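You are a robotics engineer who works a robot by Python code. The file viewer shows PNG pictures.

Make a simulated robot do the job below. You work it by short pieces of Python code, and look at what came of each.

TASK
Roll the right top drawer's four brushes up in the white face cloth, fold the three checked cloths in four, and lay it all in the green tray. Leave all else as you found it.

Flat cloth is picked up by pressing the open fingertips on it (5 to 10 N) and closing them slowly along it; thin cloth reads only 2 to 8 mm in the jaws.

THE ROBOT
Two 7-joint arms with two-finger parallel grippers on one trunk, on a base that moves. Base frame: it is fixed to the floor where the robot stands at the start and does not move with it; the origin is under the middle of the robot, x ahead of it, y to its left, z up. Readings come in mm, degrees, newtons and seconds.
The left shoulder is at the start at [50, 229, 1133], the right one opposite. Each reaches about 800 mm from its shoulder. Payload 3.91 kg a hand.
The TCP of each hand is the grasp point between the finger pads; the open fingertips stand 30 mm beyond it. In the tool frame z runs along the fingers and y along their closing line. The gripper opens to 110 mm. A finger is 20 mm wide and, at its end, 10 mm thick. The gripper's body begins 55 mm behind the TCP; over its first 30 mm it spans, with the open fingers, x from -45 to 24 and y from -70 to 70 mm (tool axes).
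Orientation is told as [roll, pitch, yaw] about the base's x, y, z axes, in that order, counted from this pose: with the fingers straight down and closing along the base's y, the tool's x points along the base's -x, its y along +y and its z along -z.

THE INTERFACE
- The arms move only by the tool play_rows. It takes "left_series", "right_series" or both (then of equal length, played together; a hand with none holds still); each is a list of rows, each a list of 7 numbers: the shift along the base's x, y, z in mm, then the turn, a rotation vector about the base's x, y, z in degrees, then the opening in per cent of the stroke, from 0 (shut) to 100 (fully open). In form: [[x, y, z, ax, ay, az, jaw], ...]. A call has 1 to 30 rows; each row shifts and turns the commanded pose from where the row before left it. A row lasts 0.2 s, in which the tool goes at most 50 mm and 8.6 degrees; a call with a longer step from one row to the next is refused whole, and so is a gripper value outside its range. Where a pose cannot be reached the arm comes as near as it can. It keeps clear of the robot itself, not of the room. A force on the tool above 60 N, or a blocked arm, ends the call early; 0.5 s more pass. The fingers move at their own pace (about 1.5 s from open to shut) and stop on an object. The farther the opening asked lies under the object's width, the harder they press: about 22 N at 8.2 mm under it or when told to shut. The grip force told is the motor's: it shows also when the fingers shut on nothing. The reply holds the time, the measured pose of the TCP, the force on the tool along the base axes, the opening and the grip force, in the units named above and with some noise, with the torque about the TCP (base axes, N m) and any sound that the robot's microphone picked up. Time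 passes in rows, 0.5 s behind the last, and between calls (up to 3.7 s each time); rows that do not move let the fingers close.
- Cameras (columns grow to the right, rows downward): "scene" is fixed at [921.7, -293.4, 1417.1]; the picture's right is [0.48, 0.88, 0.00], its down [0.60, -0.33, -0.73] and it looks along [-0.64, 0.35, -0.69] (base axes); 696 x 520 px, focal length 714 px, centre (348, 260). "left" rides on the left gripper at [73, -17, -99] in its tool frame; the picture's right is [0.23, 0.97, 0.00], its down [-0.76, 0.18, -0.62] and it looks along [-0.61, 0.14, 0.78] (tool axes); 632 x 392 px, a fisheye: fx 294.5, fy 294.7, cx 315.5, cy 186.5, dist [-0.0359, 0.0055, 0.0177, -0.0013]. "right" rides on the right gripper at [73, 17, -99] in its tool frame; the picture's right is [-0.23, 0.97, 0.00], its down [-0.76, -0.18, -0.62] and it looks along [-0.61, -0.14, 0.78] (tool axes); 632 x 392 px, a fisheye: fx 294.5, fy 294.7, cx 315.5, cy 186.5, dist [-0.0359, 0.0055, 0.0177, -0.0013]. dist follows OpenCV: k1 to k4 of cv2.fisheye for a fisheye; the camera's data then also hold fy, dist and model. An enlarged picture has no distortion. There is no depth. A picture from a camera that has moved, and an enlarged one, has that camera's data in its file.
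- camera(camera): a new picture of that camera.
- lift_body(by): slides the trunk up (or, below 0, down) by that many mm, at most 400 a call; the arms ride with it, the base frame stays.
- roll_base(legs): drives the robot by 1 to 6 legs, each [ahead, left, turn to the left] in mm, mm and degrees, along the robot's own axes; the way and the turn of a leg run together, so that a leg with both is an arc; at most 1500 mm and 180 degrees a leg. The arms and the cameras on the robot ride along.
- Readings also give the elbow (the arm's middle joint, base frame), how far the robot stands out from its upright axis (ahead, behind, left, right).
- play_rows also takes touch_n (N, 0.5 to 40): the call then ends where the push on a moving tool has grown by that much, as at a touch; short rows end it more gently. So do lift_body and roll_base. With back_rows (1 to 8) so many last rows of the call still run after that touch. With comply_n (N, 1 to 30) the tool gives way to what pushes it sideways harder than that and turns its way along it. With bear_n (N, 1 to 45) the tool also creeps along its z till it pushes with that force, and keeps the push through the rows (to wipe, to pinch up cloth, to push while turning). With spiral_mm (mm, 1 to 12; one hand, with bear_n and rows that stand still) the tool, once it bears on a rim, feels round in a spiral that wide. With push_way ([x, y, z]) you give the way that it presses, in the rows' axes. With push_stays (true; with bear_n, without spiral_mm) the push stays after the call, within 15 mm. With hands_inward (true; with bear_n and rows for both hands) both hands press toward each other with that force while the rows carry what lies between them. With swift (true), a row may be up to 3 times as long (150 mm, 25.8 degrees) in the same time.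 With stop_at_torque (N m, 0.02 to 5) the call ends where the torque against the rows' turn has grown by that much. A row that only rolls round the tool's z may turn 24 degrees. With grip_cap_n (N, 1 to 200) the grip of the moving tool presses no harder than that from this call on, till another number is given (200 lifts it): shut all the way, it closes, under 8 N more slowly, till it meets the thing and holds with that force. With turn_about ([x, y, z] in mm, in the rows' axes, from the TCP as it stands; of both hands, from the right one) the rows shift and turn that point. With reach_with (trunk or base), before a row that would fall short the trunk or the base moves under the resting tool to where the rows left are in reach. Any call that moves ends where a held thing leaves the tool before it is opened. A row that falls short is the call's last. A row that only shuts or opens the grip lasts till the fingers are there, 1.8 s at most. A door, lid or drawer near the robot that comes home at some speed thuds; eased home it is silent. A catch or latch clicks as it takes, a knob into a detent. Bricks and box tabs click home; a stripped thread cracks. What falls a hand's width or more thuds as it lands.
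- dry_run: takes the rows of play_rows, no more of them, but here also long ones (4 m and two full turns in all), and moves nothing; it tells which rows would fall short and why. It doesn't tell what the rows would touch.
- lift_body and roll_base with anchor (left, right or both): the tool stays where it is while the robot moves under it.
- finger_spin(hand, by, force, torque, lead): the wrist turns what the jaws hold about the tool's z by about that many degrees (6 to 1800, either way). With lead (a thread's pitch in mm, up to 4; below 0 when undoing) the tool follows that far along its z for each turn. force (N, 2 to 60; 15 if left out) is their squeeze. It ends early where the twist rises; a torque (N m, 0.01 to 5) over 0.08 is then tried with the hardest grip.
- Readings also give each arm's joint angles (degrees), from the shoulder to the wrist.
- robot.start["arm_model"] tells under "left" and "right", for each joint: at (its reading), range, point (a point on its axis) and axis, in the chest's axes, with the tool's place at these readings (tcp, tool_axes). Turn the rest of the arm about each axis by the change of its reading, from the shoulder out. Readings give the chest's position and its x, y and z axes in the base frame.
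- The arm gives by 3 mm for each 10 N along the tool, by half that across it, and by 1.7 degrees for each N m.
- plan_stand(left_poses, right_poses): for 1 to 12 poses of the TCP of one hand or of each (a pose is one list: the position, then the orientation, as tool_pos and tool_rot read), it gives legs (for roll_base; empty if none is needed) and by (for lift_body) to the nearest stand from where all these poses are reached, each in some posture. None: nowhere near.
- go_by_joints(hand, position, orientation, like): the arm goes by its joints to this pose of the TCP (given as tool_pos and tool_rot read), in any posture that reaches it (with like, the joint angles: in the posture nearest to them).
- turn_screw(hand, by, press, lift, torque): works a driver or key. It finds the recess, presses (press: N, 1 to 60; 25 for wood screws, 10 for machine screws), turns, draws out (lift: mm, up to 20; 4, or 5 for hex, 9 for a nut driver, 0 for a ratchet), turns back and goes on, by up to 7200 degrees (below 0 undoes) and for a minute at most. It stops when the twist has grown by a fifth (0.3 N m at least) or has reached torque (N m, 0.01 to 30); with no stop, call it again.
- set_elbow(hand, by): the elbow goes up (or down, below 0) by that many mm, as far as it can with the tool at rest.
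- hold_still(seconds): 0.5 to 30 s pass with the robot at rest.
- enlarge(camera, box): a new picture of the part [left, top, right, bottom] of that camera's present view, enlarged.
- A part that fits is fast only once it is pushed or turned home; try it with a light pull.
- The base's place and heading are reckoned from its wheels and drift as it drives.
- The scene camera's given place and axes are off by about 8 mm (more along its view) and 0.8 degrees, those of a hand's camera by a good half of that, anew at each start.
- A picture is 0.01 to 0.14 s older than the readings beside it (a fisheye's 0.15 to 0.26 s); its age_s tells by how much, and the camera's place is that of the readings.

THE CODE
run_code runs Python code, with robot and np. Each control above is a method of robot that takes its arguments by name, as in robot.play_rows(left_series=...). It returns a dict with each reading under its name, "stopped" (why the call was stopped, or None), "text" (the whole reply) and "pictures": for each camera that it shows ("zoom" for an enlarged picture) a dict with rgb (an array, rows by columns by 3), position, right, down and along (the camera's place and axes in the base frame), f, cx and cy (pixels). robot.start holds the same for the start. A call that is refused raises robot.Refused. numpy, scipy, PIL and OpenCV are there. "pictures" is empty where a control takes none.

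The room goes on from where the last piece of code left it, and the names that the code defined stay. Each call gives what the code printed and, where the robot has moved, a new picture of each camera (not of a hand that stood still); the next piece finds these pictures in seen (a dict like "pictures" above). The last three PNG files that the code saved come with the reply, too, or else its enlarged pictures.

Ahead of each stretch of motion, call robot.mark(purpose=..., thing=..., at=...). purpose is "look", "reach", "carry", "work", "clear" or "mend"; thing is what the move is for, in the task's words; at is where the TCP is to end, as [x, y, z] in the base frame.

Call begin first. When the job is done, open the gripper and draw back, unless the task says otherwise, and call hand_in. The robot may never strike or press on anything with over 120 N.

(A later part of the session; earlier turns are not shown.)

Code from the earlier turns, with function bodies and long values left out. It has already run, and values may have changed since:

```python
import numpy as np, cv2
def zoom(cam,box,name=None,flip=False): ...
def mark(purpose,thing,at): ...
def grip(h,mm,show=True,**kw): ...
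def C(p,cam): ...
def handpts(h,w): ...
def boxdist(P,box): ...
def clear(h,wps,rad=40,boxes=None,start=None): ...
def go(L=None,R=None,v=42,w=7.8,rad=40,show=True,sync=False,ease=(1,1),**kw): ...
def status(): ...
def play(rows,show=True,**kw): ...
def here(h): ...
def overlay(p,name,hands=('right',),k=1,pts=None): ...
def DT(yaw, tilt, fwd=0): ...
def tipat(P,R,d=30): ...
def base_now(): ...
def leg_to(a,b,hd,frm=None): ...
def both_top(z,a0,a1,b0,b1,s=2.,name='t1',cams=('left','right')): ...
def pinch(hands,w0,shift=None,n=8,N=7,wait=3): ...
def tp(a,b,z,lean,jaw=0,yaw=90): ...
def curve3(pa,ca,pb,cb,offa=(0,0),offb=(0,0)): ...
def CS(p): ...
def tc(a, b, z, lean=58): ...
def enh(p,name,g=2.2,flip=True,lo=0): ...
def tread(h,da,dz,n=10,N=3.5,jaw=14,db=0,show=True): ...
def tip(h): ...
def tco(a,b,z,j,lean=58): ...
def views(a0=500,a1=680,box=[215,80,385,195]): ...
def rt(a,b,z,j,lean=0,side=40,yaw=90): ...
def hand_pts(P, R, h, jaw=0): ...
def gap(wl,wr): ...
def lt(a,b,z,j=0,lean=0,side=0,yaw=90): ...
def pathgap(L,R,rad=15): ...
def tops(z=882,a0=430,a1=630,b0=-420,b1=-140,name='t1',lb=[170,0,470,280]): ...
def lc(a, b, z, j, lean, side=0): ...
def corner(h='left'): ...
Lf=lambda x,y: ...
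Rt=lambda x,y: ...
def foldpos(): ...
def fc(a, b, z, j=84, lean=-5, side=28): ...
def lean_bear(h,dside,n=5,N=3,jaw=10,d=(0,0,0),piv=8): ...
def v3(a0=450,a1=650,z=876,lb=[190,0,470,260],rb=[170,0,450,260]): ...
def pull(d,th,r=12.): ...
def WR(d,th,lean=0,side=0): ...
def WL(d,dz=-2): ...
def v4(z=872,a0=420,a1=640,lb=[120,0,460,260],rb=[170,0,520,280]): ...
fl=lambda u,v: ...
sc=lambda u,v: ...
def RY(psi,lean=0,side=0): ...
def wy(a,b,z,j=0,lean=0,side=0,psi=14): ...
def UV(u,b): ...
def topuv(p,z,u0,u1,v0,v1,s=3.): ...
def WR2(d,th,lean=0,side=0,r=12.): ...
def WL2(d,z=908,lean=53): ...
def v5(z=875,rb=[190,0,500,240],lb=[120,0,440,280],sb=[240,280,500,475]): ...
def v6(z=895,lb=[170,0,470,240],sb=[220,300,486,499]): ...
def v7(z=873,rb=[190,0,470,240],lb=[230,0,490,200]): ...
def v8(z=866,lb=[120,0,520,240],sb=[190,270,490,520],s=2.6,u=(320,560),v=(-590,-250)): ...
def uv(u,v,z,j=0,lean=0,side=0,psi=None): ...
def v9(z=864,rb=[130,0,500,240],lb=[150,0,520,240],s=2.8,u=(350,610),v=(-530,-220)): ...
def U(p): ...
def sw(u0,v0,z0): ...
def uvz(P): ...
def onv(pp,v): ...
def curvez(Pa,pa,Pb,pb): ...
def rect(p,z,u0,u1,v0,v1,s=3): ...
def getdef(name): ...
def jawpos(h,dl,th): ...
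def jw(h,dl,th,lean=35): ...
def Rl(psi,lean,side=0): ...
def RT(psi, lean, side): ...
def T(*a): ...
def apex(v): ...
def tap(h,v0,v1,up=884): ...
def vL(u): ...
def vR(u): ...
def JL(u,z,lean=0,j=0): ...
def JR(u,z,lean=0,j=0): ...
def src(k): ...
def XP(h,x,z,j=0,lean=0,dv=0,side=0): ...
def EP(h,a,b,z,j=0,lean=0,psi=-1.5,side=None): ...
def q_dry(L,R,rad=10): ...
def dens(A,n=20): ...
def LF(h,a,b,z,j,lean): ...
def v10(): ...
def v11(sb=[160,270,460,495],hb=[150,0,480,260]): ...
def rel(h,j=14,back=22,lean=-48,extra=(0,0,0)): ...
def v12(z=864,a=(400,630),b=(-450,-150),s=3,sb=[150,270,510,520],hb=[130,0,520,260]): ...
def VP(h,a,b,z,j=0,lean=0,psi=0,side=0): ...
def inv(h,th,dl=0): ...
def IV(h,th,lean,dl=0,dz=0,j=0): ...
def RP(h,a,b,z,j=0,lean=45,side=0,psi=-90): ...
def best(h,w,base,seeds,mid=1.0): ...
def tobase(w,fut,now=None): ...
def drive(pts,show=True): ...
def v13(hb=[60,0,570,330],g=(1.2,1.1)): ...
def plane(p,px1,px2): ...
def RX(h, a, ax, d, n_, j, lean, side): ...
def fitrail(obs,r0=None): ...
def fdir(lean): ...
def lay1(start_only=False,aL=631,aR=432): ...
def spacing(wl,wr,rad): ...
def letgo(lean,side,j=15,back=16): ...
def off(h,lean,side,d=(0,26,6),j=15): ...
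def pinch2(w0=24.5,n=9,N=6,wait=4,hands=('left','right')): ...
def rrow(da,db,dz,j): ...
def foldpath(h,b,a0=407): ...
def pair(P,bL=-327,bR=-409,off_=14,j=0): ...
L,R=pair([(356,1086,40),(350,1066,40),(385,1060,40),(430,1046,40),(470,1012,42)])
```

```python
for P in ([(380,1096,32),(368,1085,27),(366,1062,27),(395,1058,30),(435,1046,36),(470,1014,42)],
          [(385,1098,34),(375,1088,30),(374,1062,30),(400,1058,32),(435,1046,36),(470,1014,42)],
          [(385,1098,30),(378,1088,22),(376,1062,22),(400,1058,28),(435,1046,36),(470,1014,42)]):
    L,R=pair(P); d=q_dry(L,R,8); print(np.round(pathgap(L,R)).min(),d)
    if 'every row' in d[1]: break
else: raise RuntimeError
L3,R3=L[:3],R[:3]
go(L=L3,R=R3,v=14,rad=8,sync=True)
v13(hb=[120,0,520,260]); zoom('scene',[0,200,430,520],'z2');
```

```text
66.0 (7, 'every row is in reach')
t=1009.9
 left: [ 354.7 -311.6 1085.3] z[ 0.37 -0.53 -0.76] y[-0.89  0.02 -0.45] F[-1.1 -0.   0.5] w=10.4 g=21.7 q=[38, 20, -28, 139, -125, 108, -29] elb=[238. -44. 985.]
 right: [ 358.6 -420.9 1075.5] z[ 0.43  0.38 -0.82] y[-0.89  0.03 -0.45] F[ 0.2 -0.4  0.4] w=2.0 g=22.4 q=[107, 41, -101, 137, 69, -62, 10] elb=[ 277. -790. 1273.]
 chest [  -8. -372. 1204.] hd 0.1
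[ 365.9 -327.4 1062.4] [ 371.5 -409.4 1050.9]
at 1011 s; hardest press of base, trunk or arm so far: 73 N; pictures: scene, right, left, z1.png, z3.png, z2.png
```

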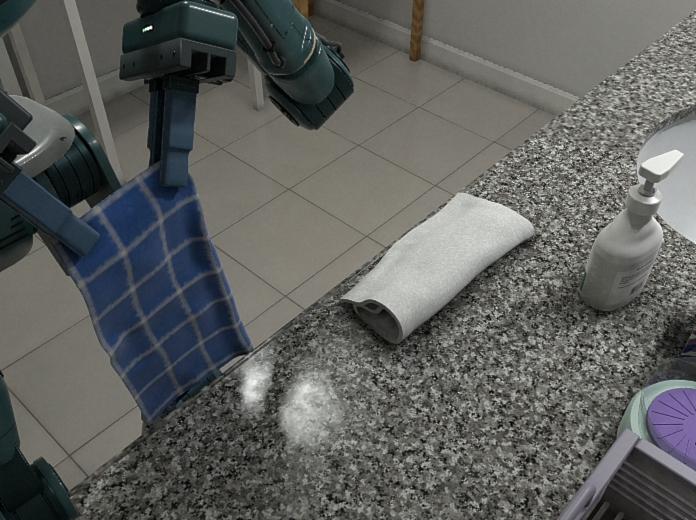

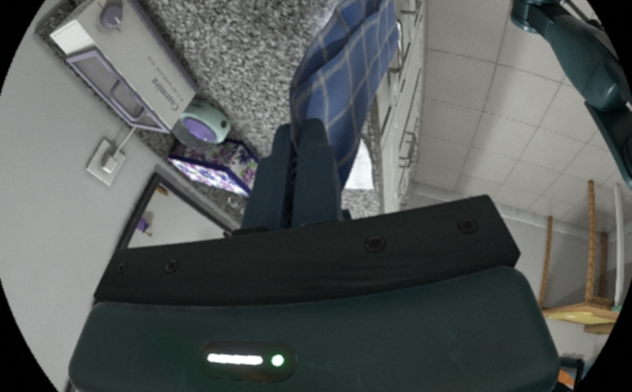

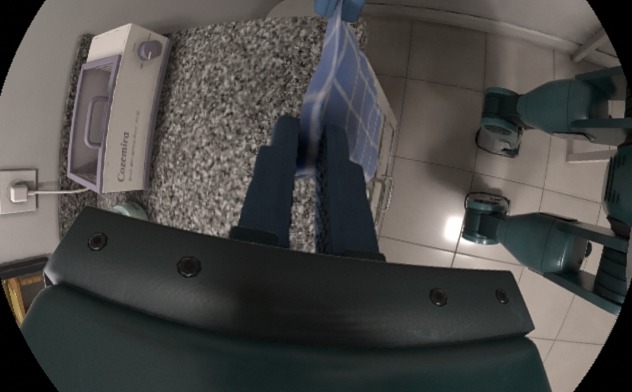

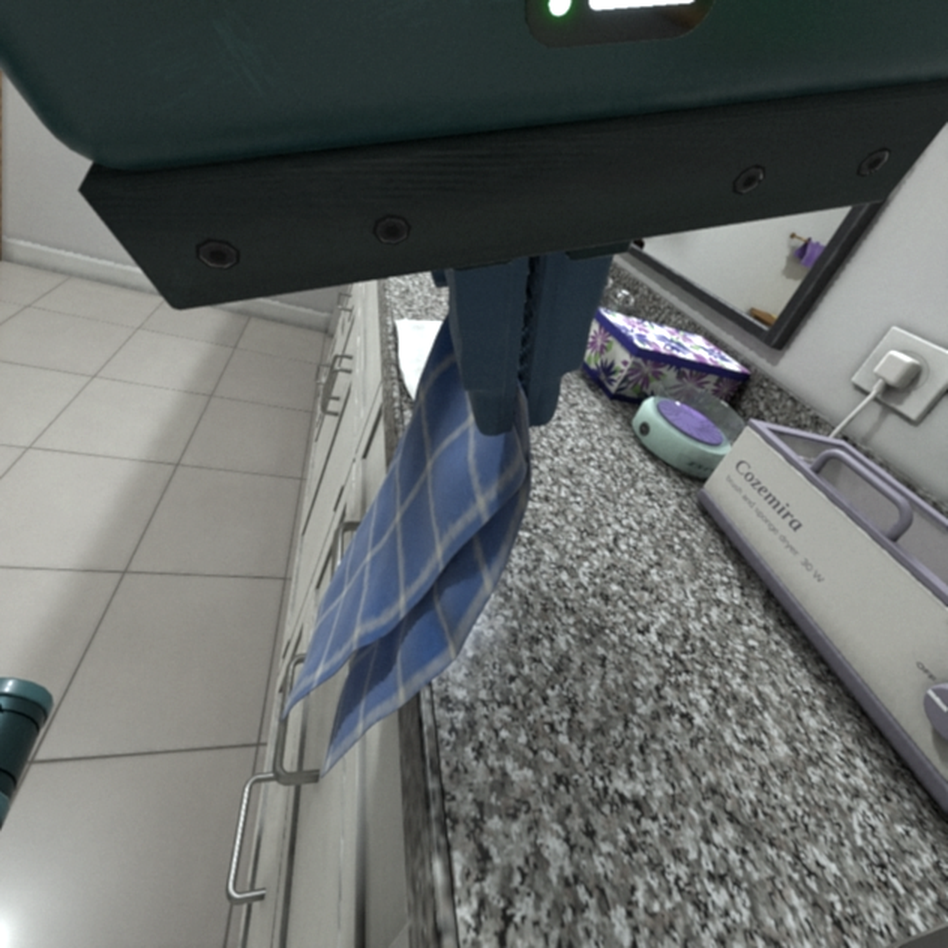

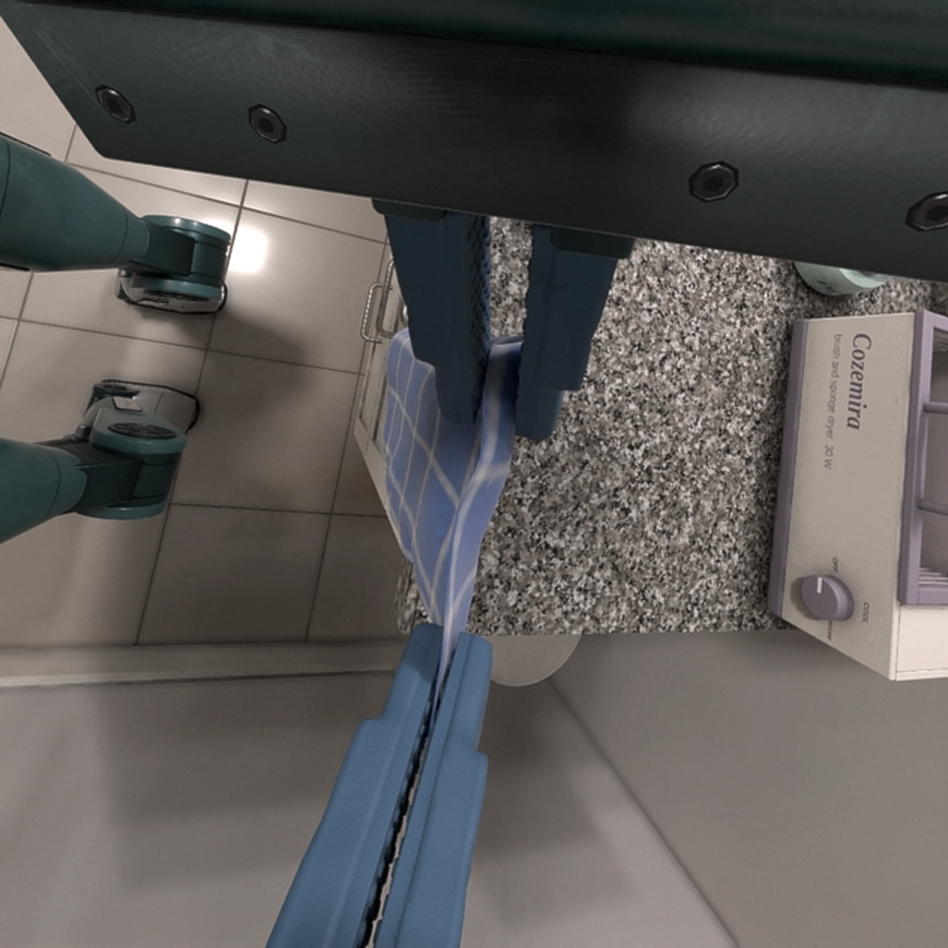

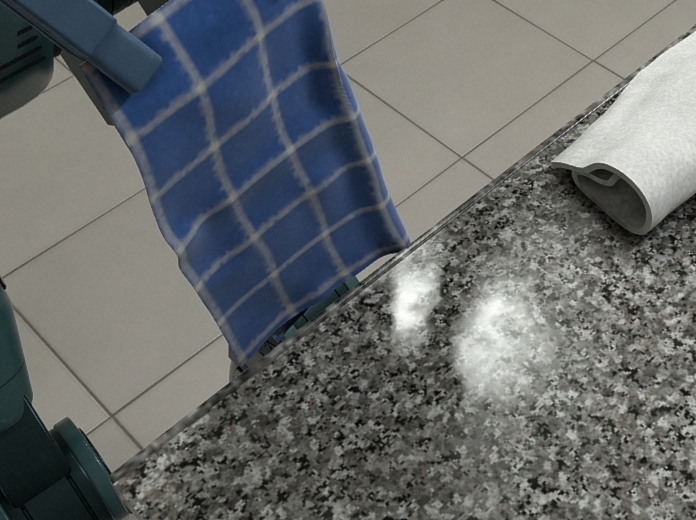

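```python
L,R=pair([(395,1056,30),(435,1044,36),(468,1012,42)])
go(L=L,R=R,v=14,rad=12,sync=True)
v13(hb=[120,0,520,260]); zoom('scene',[50,200,480,520],'z2');
```

```text
t=1014.1
 left: [ 450.8 -310.8 1031. ] z[ 0.56 -0.52 -0.64] y[-0.74  0.02 -0.67] F[-1.3 -0.2  0.2] w=10.2 g=21.8 q=[35, 30, -37, 126, -139, 77, -45] elb=[210.   2. 988.]
 right: [ 457.1 -419.8 1023.2] z[ 0.62  0.38 -0.68] y[-0.74  0.02 -0.67] F[ 0.1 -0.3 -0.1] w=2.0 g=22.0 q=[96, 39, -107, 124, 40, -55, 8] elb=[ 295. -780. 1223.]
 chest [  -8. -372. 1205.] hd 0.1
[ 467.7 -326.6 1011.9] [ 475.8 -408.4 1002.7]
at 1014 s; hardest press of base, trunk or arm so far: 73 N; pictures: scene, right, left, z1.png, z3.png, z2.png
```

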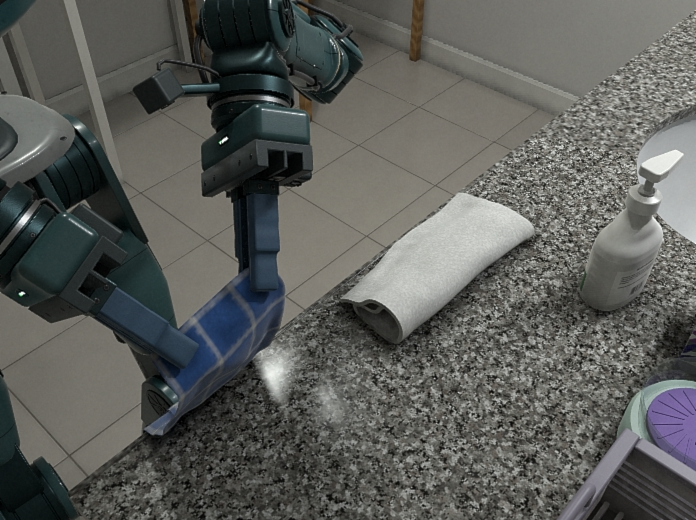

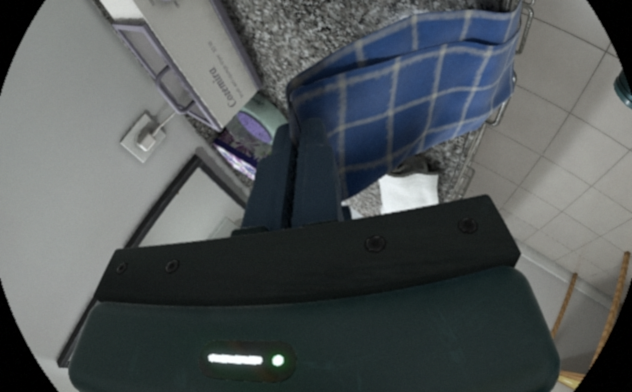

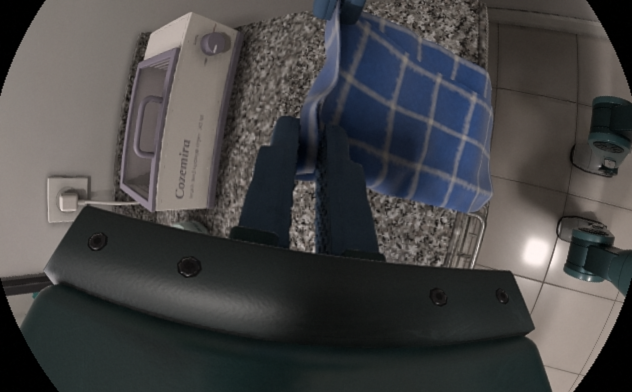

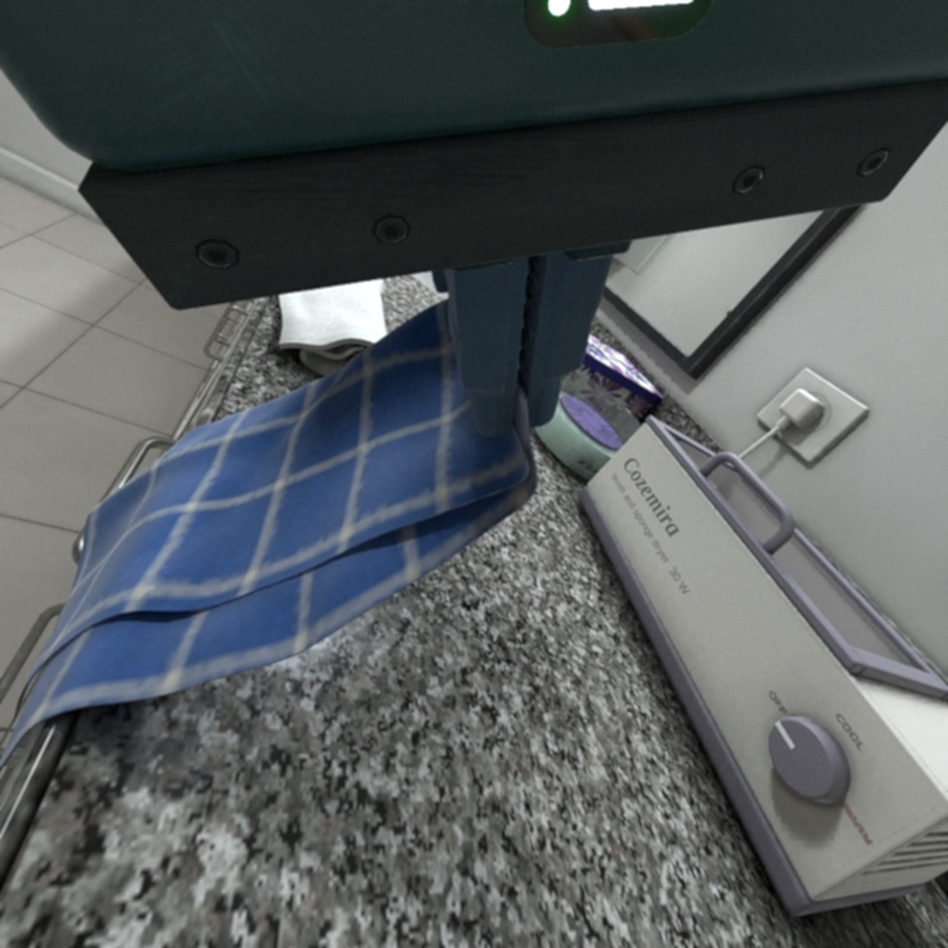

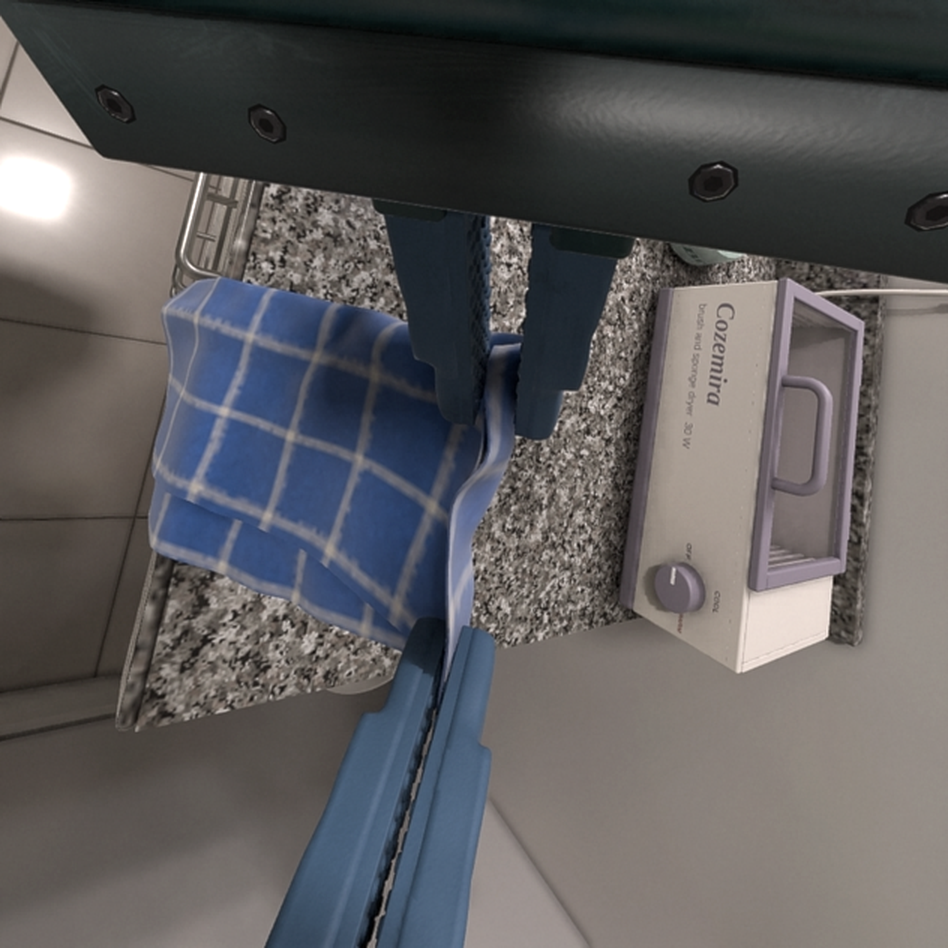

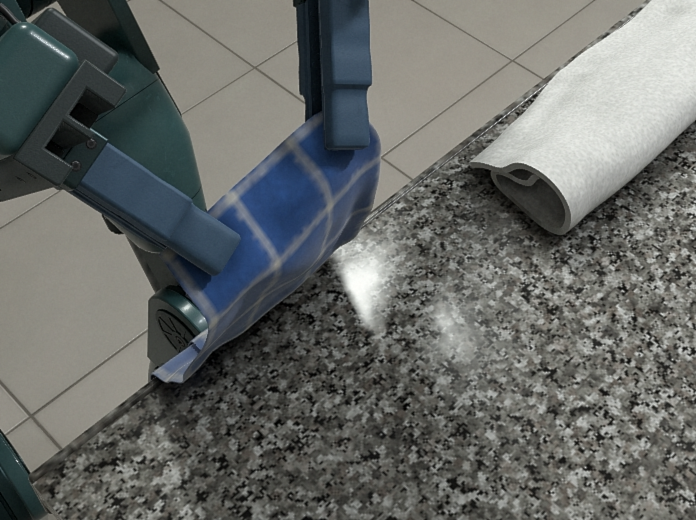

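```python
L,R=pair([(505,1000,44),(528,962,46)])
go(L=L,R=R,v=12,rad=12,sync=True)
v12(z=861,a=(360,560),b=(-470,-270),hb=[200,0,620,300])
```

```text
t=1016.7
 left: [ 510.7 -310.5  980.3] z[ 0.6  -0.54 -0.6 ] y[-0.7   0.02 -0.72] F[-1.3  0.   0.6] w=10.2 g=21.7 q=[32, 28, -39, 111, -141, 62, -56] elb=[205.  -8. 978.]
 right: [ 517.2 -420.9  972.4] z[ 0.68  0.37 -0.64] y[-0.69  0.02 -0.72] F[ 0.5 -0.5 -0.2] w=2.0 g=21.1 q=[88, 35, -109, 110, 29, -47, 7] elb=[ 306. -764. 1189.]
 chest [  -8. -372. 1206.] hd 0.1
[ 528.6 -326.6  962.4] [ 537.4 -409.8  953.3]
at 1017 s; hardest press of base, trunk or arm so far: 73 N; pictures: scene, right, left, z1.png, z3.png, t1.png
```

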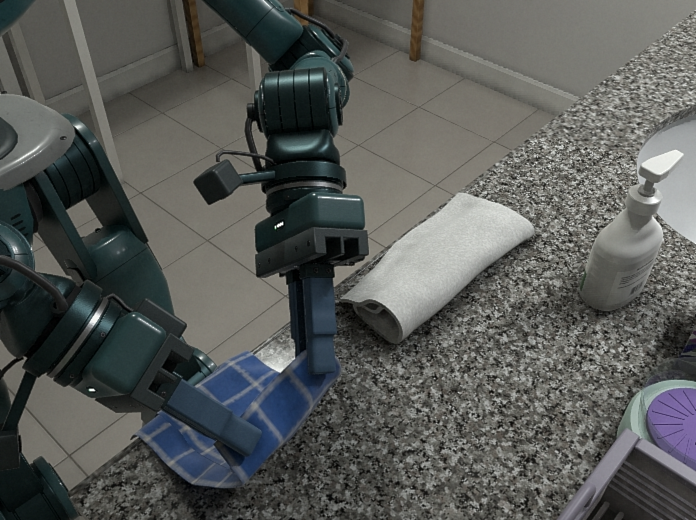

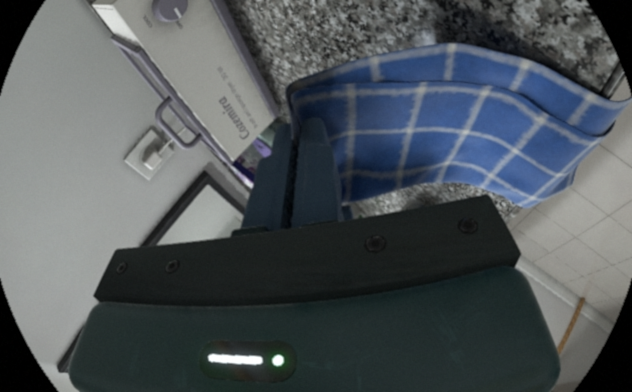

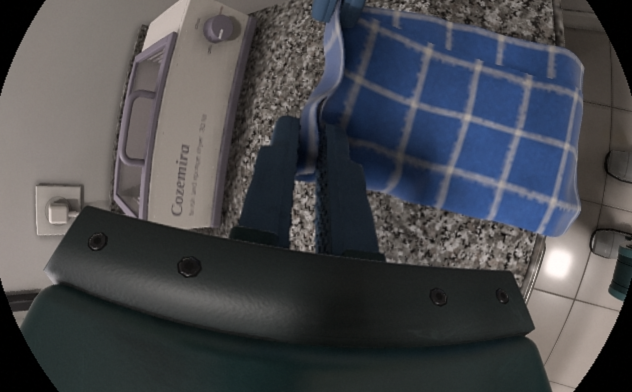

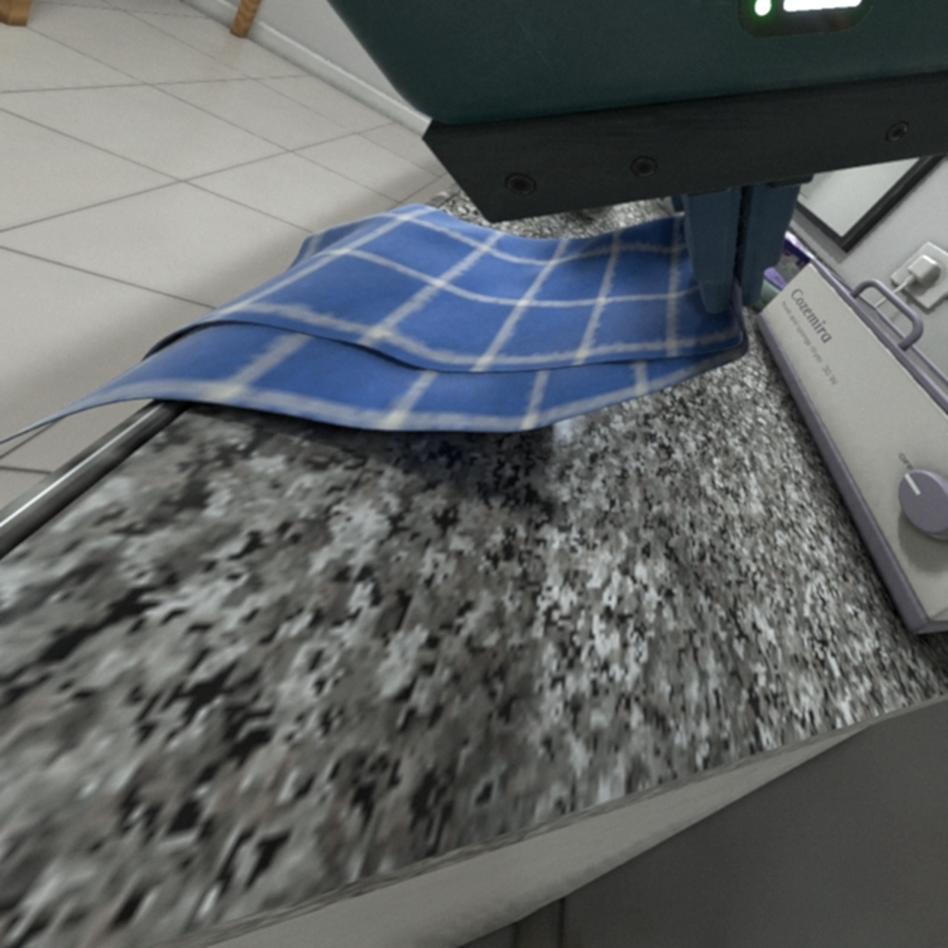

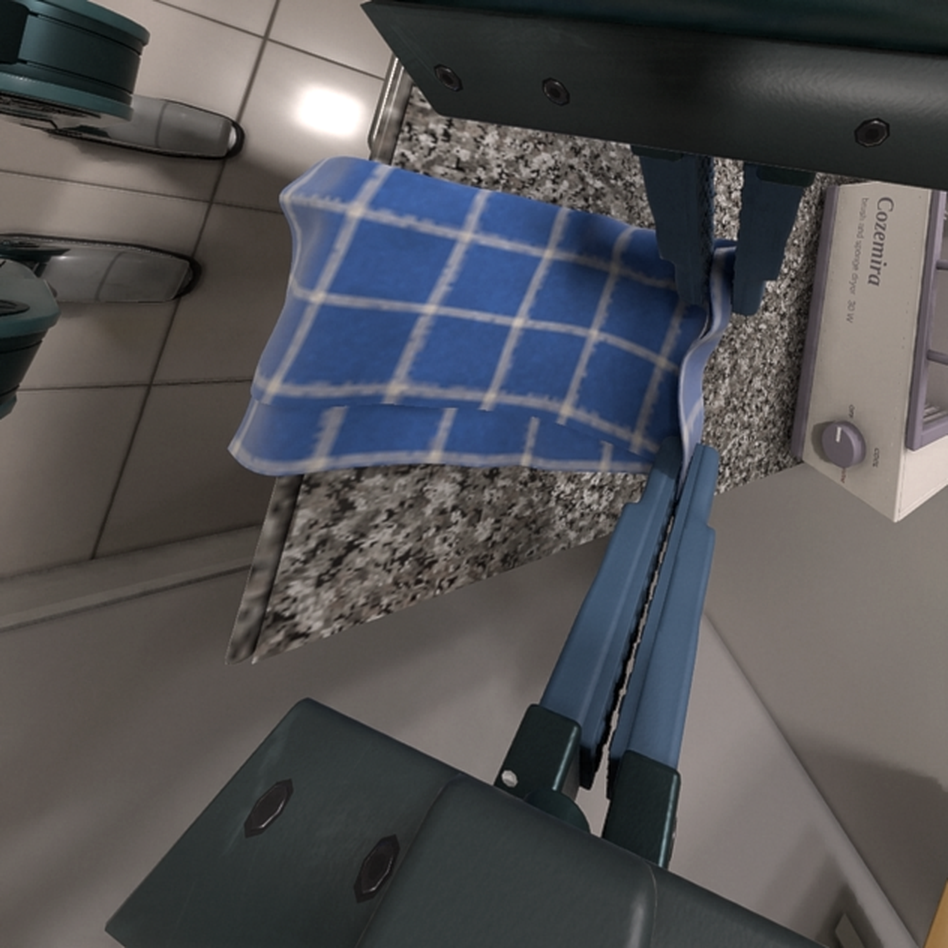

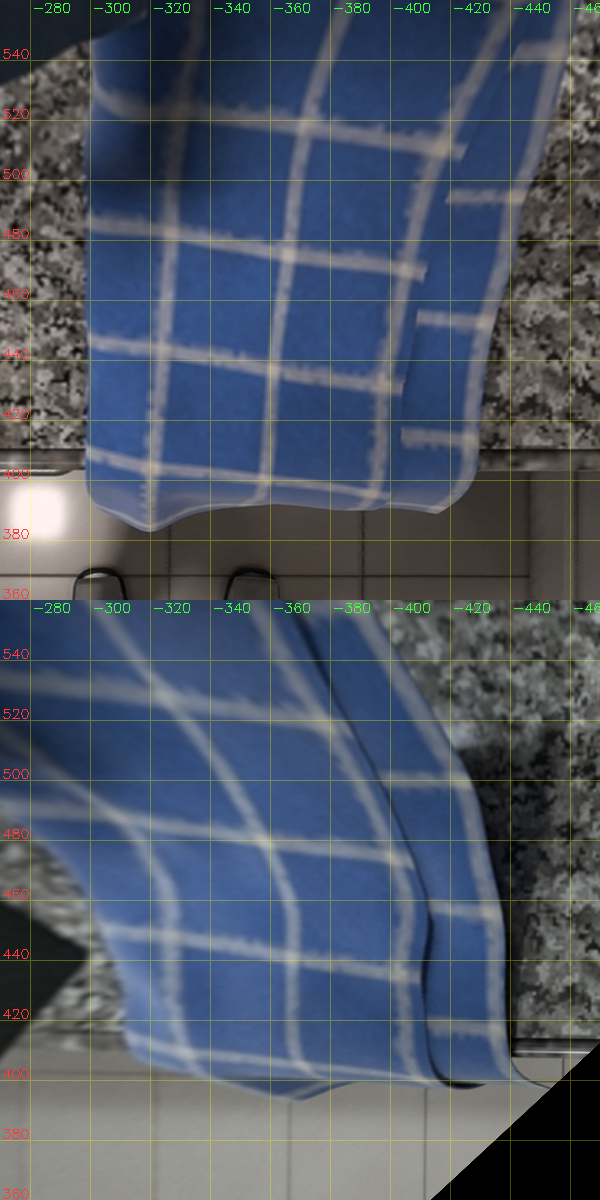

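```python
def pairb(P,off_=14,j=0,db=82):
    L=[EP('left',a,b,z,j,l) for a,b,z,l in P]
    R=[EP('right',a+off_*np.sin(np.radians(l-5)),b-db,z-off_*np.cos(np.radians(l-5))+2,j,l) for a,b,z,l in P]
    return L,R
L,R=pairb([(470,-325,1020,42),(412,-310,1064,34),(400,-250,1070,32),(410,-236,1072,33),(450,-240,1056,37),(500,-240,1024,42),(548,-240,964,46)])
print(np.round(pathgap(L,R)).min(),q_dry(L,R,15))
assert min(pathgap(L,R))>20
mark('work','blue checked cloth',(538,-333,974))
go(L=L,R=R,v=20,rad=15,sync=True)
v12(z=861,a=(360,560),b=(-390,-190),hb=[200,0,620,300])
```

```text
66.0 (12, 'every row is in reach')
t=1021.8
 left: [ 529.9 -224.3  981.1] z[ 0.6  -0.53 -0.6 ] y[-0.69  0.02 -0.72] F[-1.3  0.   0.4] w=10.2 g=22.0 q=[28, 34, -26, 108, -129, 62, -70] elb=[179.  23. 981.]
 right: [ 536.9 -332.8  975.1] z[ 0.67  0.38 -0.64] y[-0.7   0.02 -0.72] F[ 0.2 -0.4 -0.2] w=2.0 g=22.0 q=[90, 18, -109, 98, 34, -48, 11] elb=[ 343. -680. 1197.]
 chest [  -8. -372. 1205.] hd 0.1
[ 548.  -240.1  963.2] [ 557.  -321.5  955.9]
at 1022 s; hardest press of base, trunk or arm so far: 73 N; pictures: scene, right, left, z1.png, z3.png, t1.png
```

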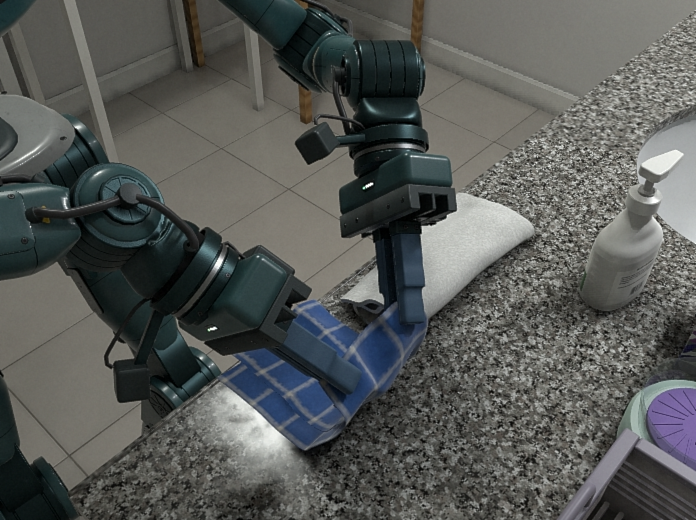

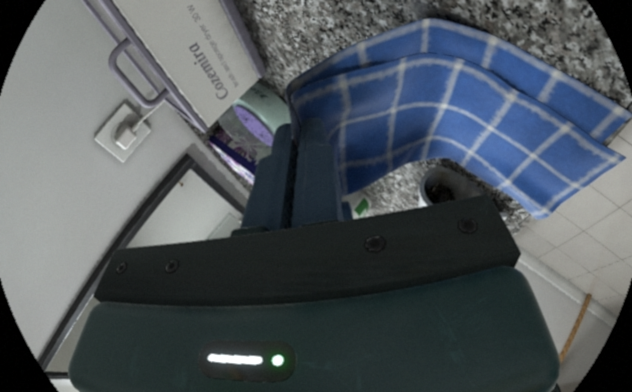

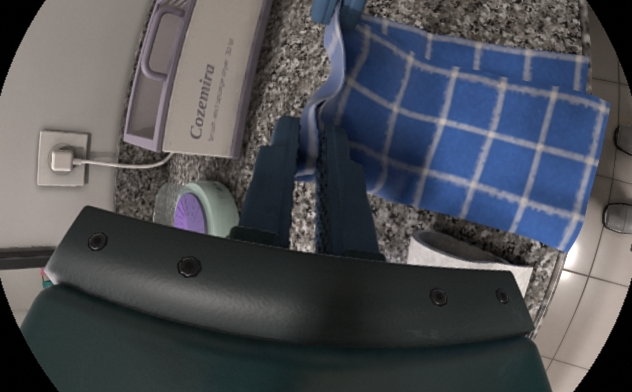

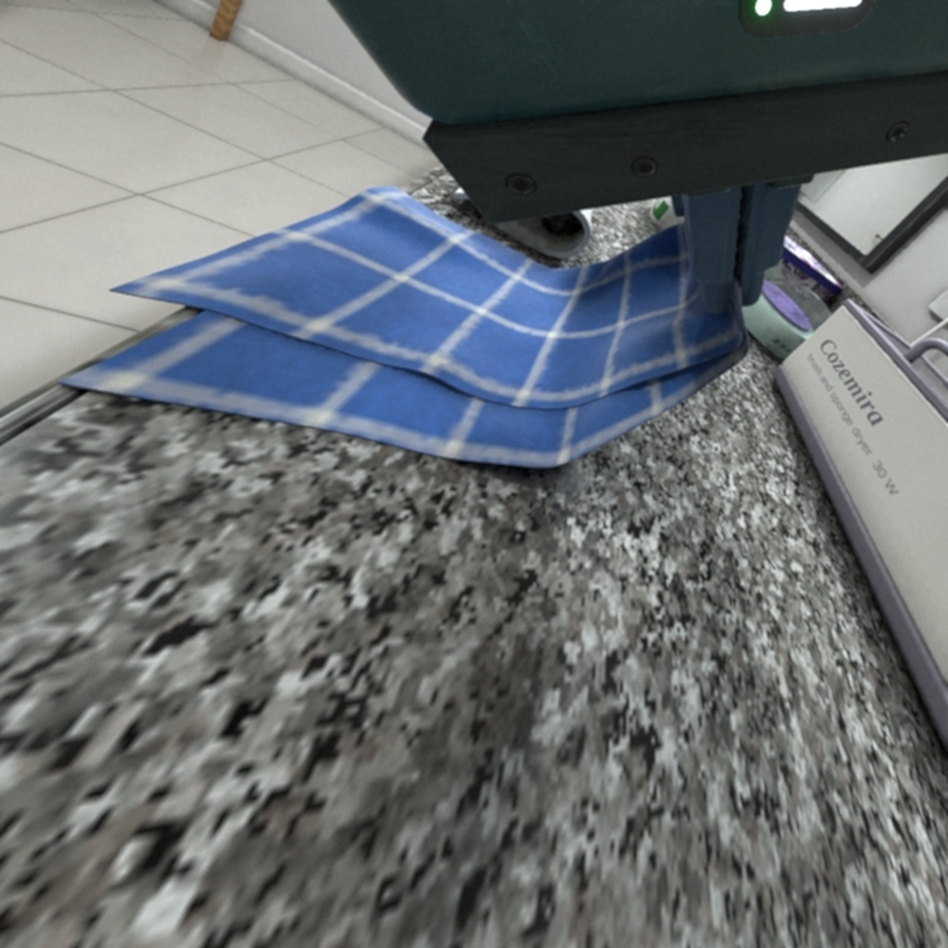

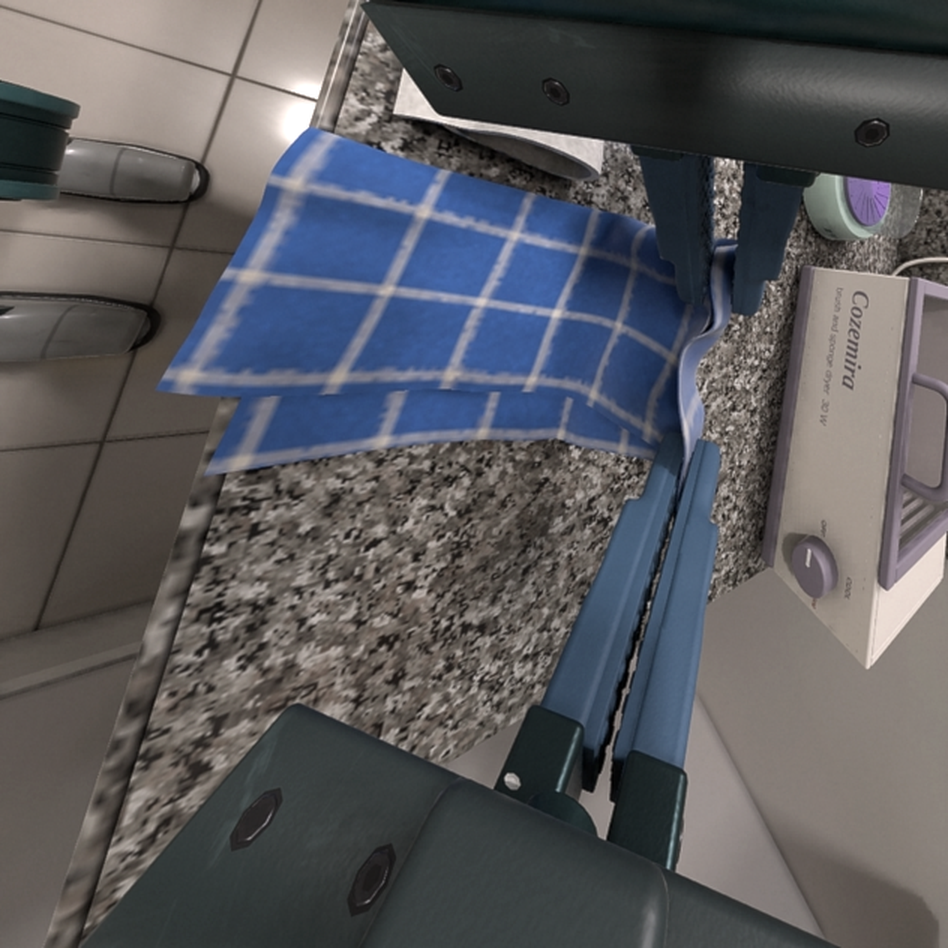

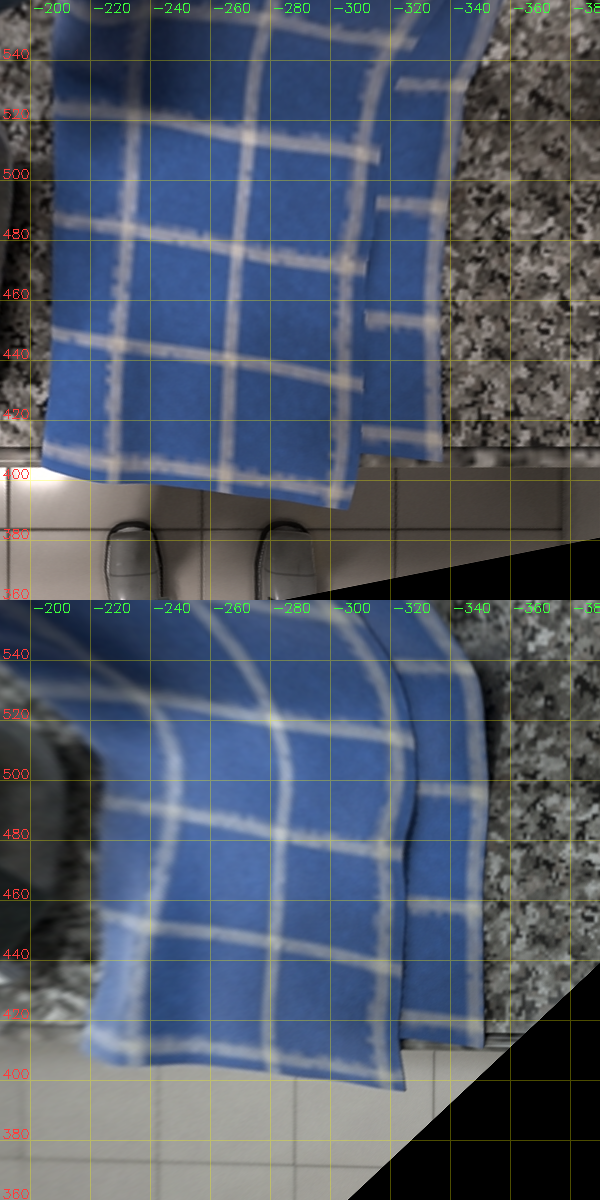

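```python
L,R=pairb([(530,-240,948,48),(490,-239,925,54),(465,-238,915,58)])
mark('work','blue checked cloth',(455,-333,925))
go(L=L,R=R,v=13,rad=15,sync=True)
v12(z=861,a=(360,560),b=(-390,-190),hb=[160,0,580,300])
```

```text
t=1024.7
 left: [ 443.5 -221.8  928.8] z[ 0.71 -0.53 -0.46] y[-0.53  0.01 -0.85] F[-1.2 -0.1  0.6] w=10.0 g=22.2 q=[1, 39, -21, 123, -142, 41, -73] elb=[ 63.  45. 958.]
 right: [ 453.8 -330.9  923.3] z[ 0.79  0.37 -0.49] y[-0.53  0.02 -0.85] F[ 0.5 -0.5 -0.3] w=2.0 g=22.2 q=[77, 18, -114, 111, 1, -67, 26] elb=[ 333. -678. 1128.]
 chest [  -8. -372. 1205.] hd 0.1
[ 464.9 -237.8  915.1] [ 477.6 -319.8  908.7]
at 1025 s; hardest press of base, trunk or arm so far: 73 N; pictures: scene, right, left, z1.png, z3.png, t1.png
```

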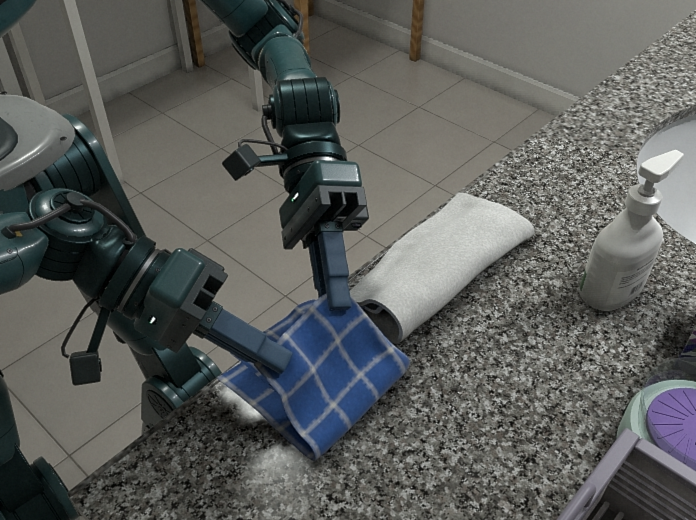

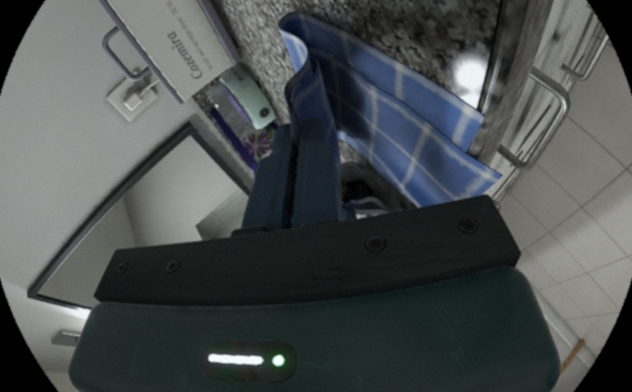

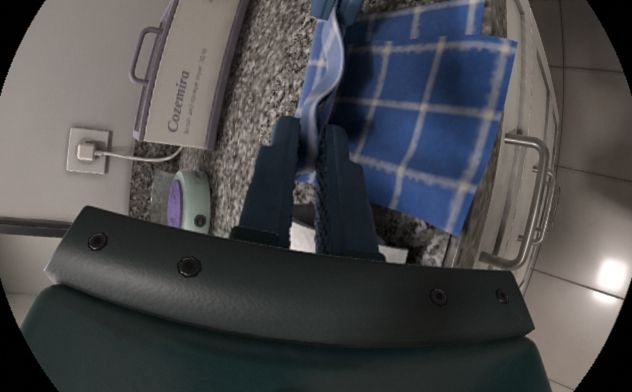

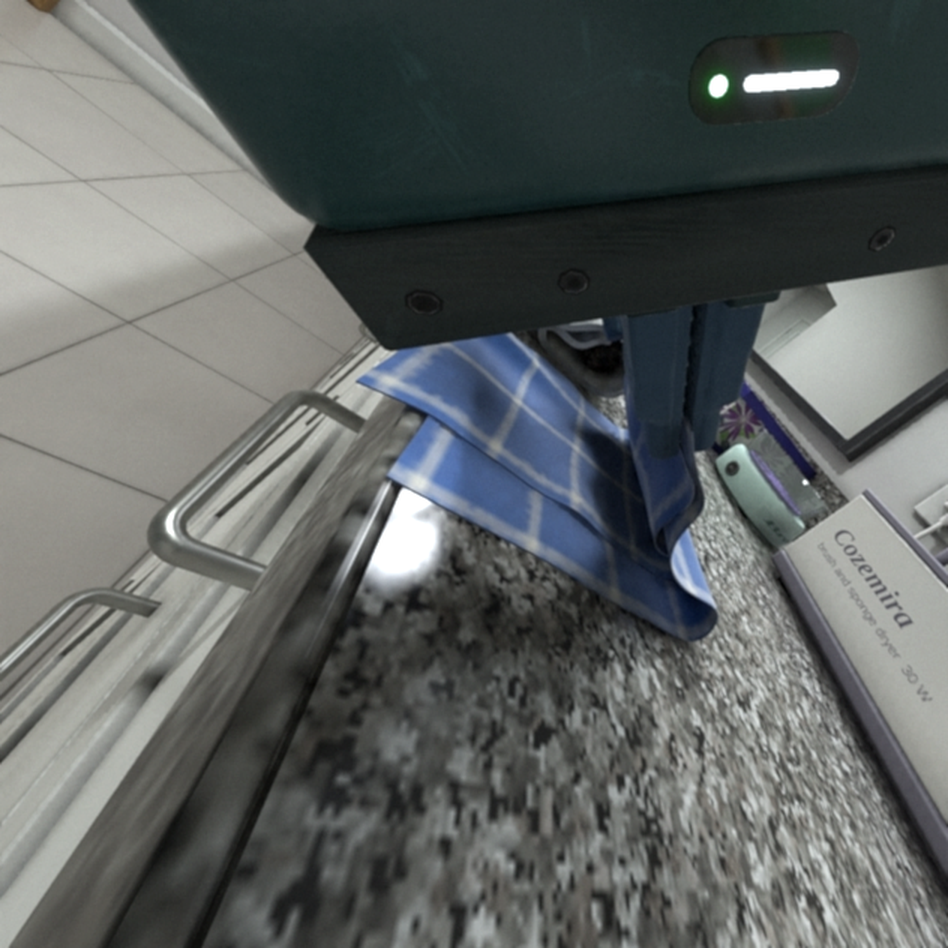

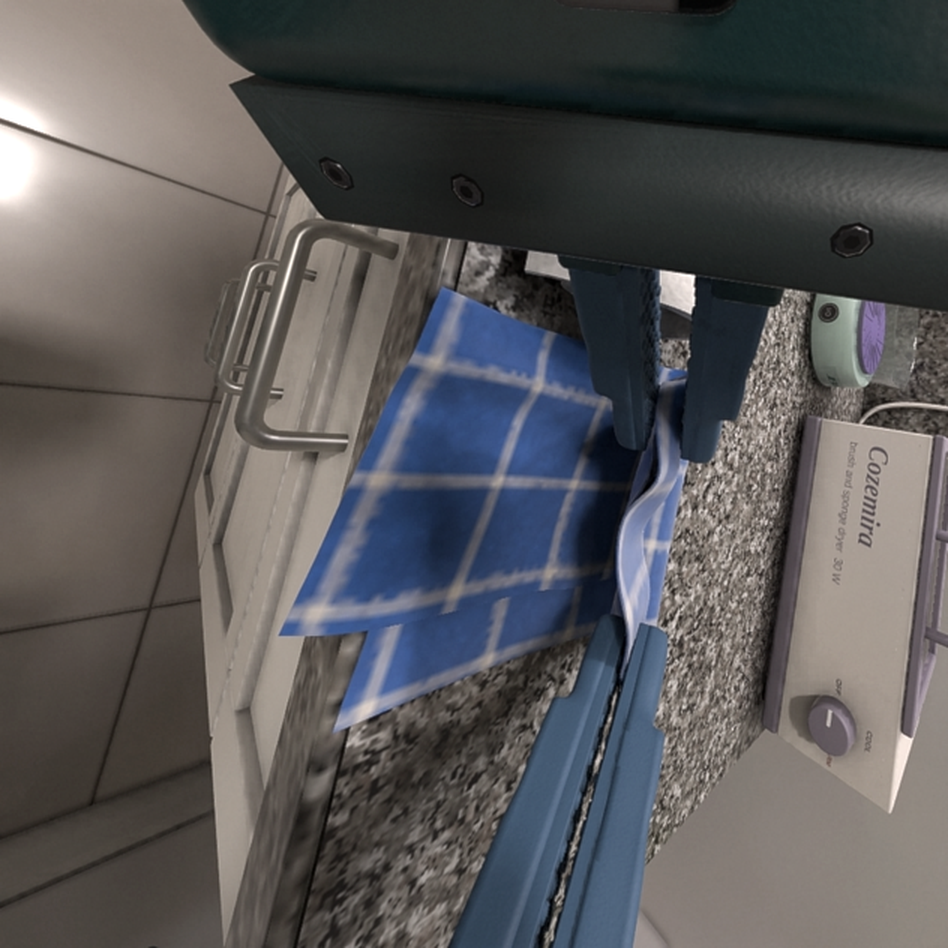

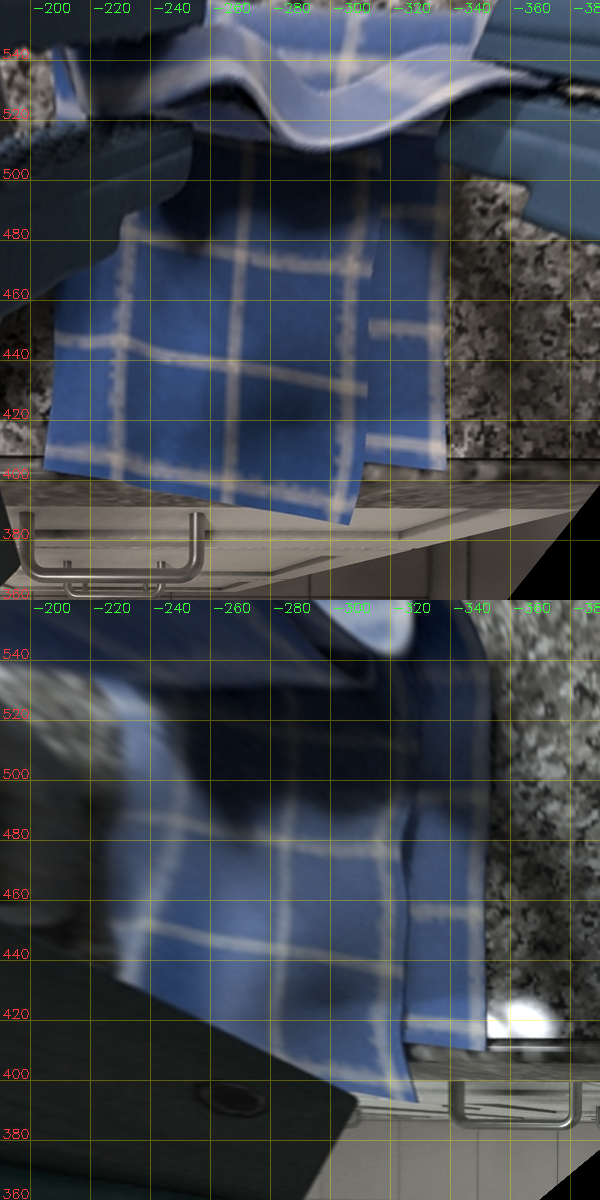

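```python
L,R=pairb([(435,-236,900,62),(406,-235,886,66)])
mark('work','blue checked cloth',(394,-328,895))
go(L=L,R=R,v=11,rad=15,sync=True)
v13(hb=[140,0,540,280]); zoom('scene',[170,260,470,485],'z2');
```

```text
t=1026.9
 left: [ 383.  -219.2  896.9] z[ 0.77 -0.54 -0.35] y[-0.41  0.01 -0.91] F[-0.9  0.   0.6] w=10.0 g=22.0 q=[-19, 36, -16, 126, -147, 25, -84] elb=[-23.  34. 957.]
 right: [ 392.4 -327.9  892.4] z[ 0.85  0.37 -0.37] y[-0.4   0.01 -0.92] F[ 0.9 -0.5 -0.4] w=2.0 g=22.4 q=[68, 14, -121, 114, -16, -82, 29] elb=[ 321. -658. 1082.]
 chest [  -8. -372. 1204.] hd 0.1
[ 406.1 -235.3  886.4] [ 418.  -316.8  881.3]
at 1027 s; hardest press of base, trunk or arm so far: 73 N; pictures: scene, right, left, z1.png, z3.png, z2.png
```

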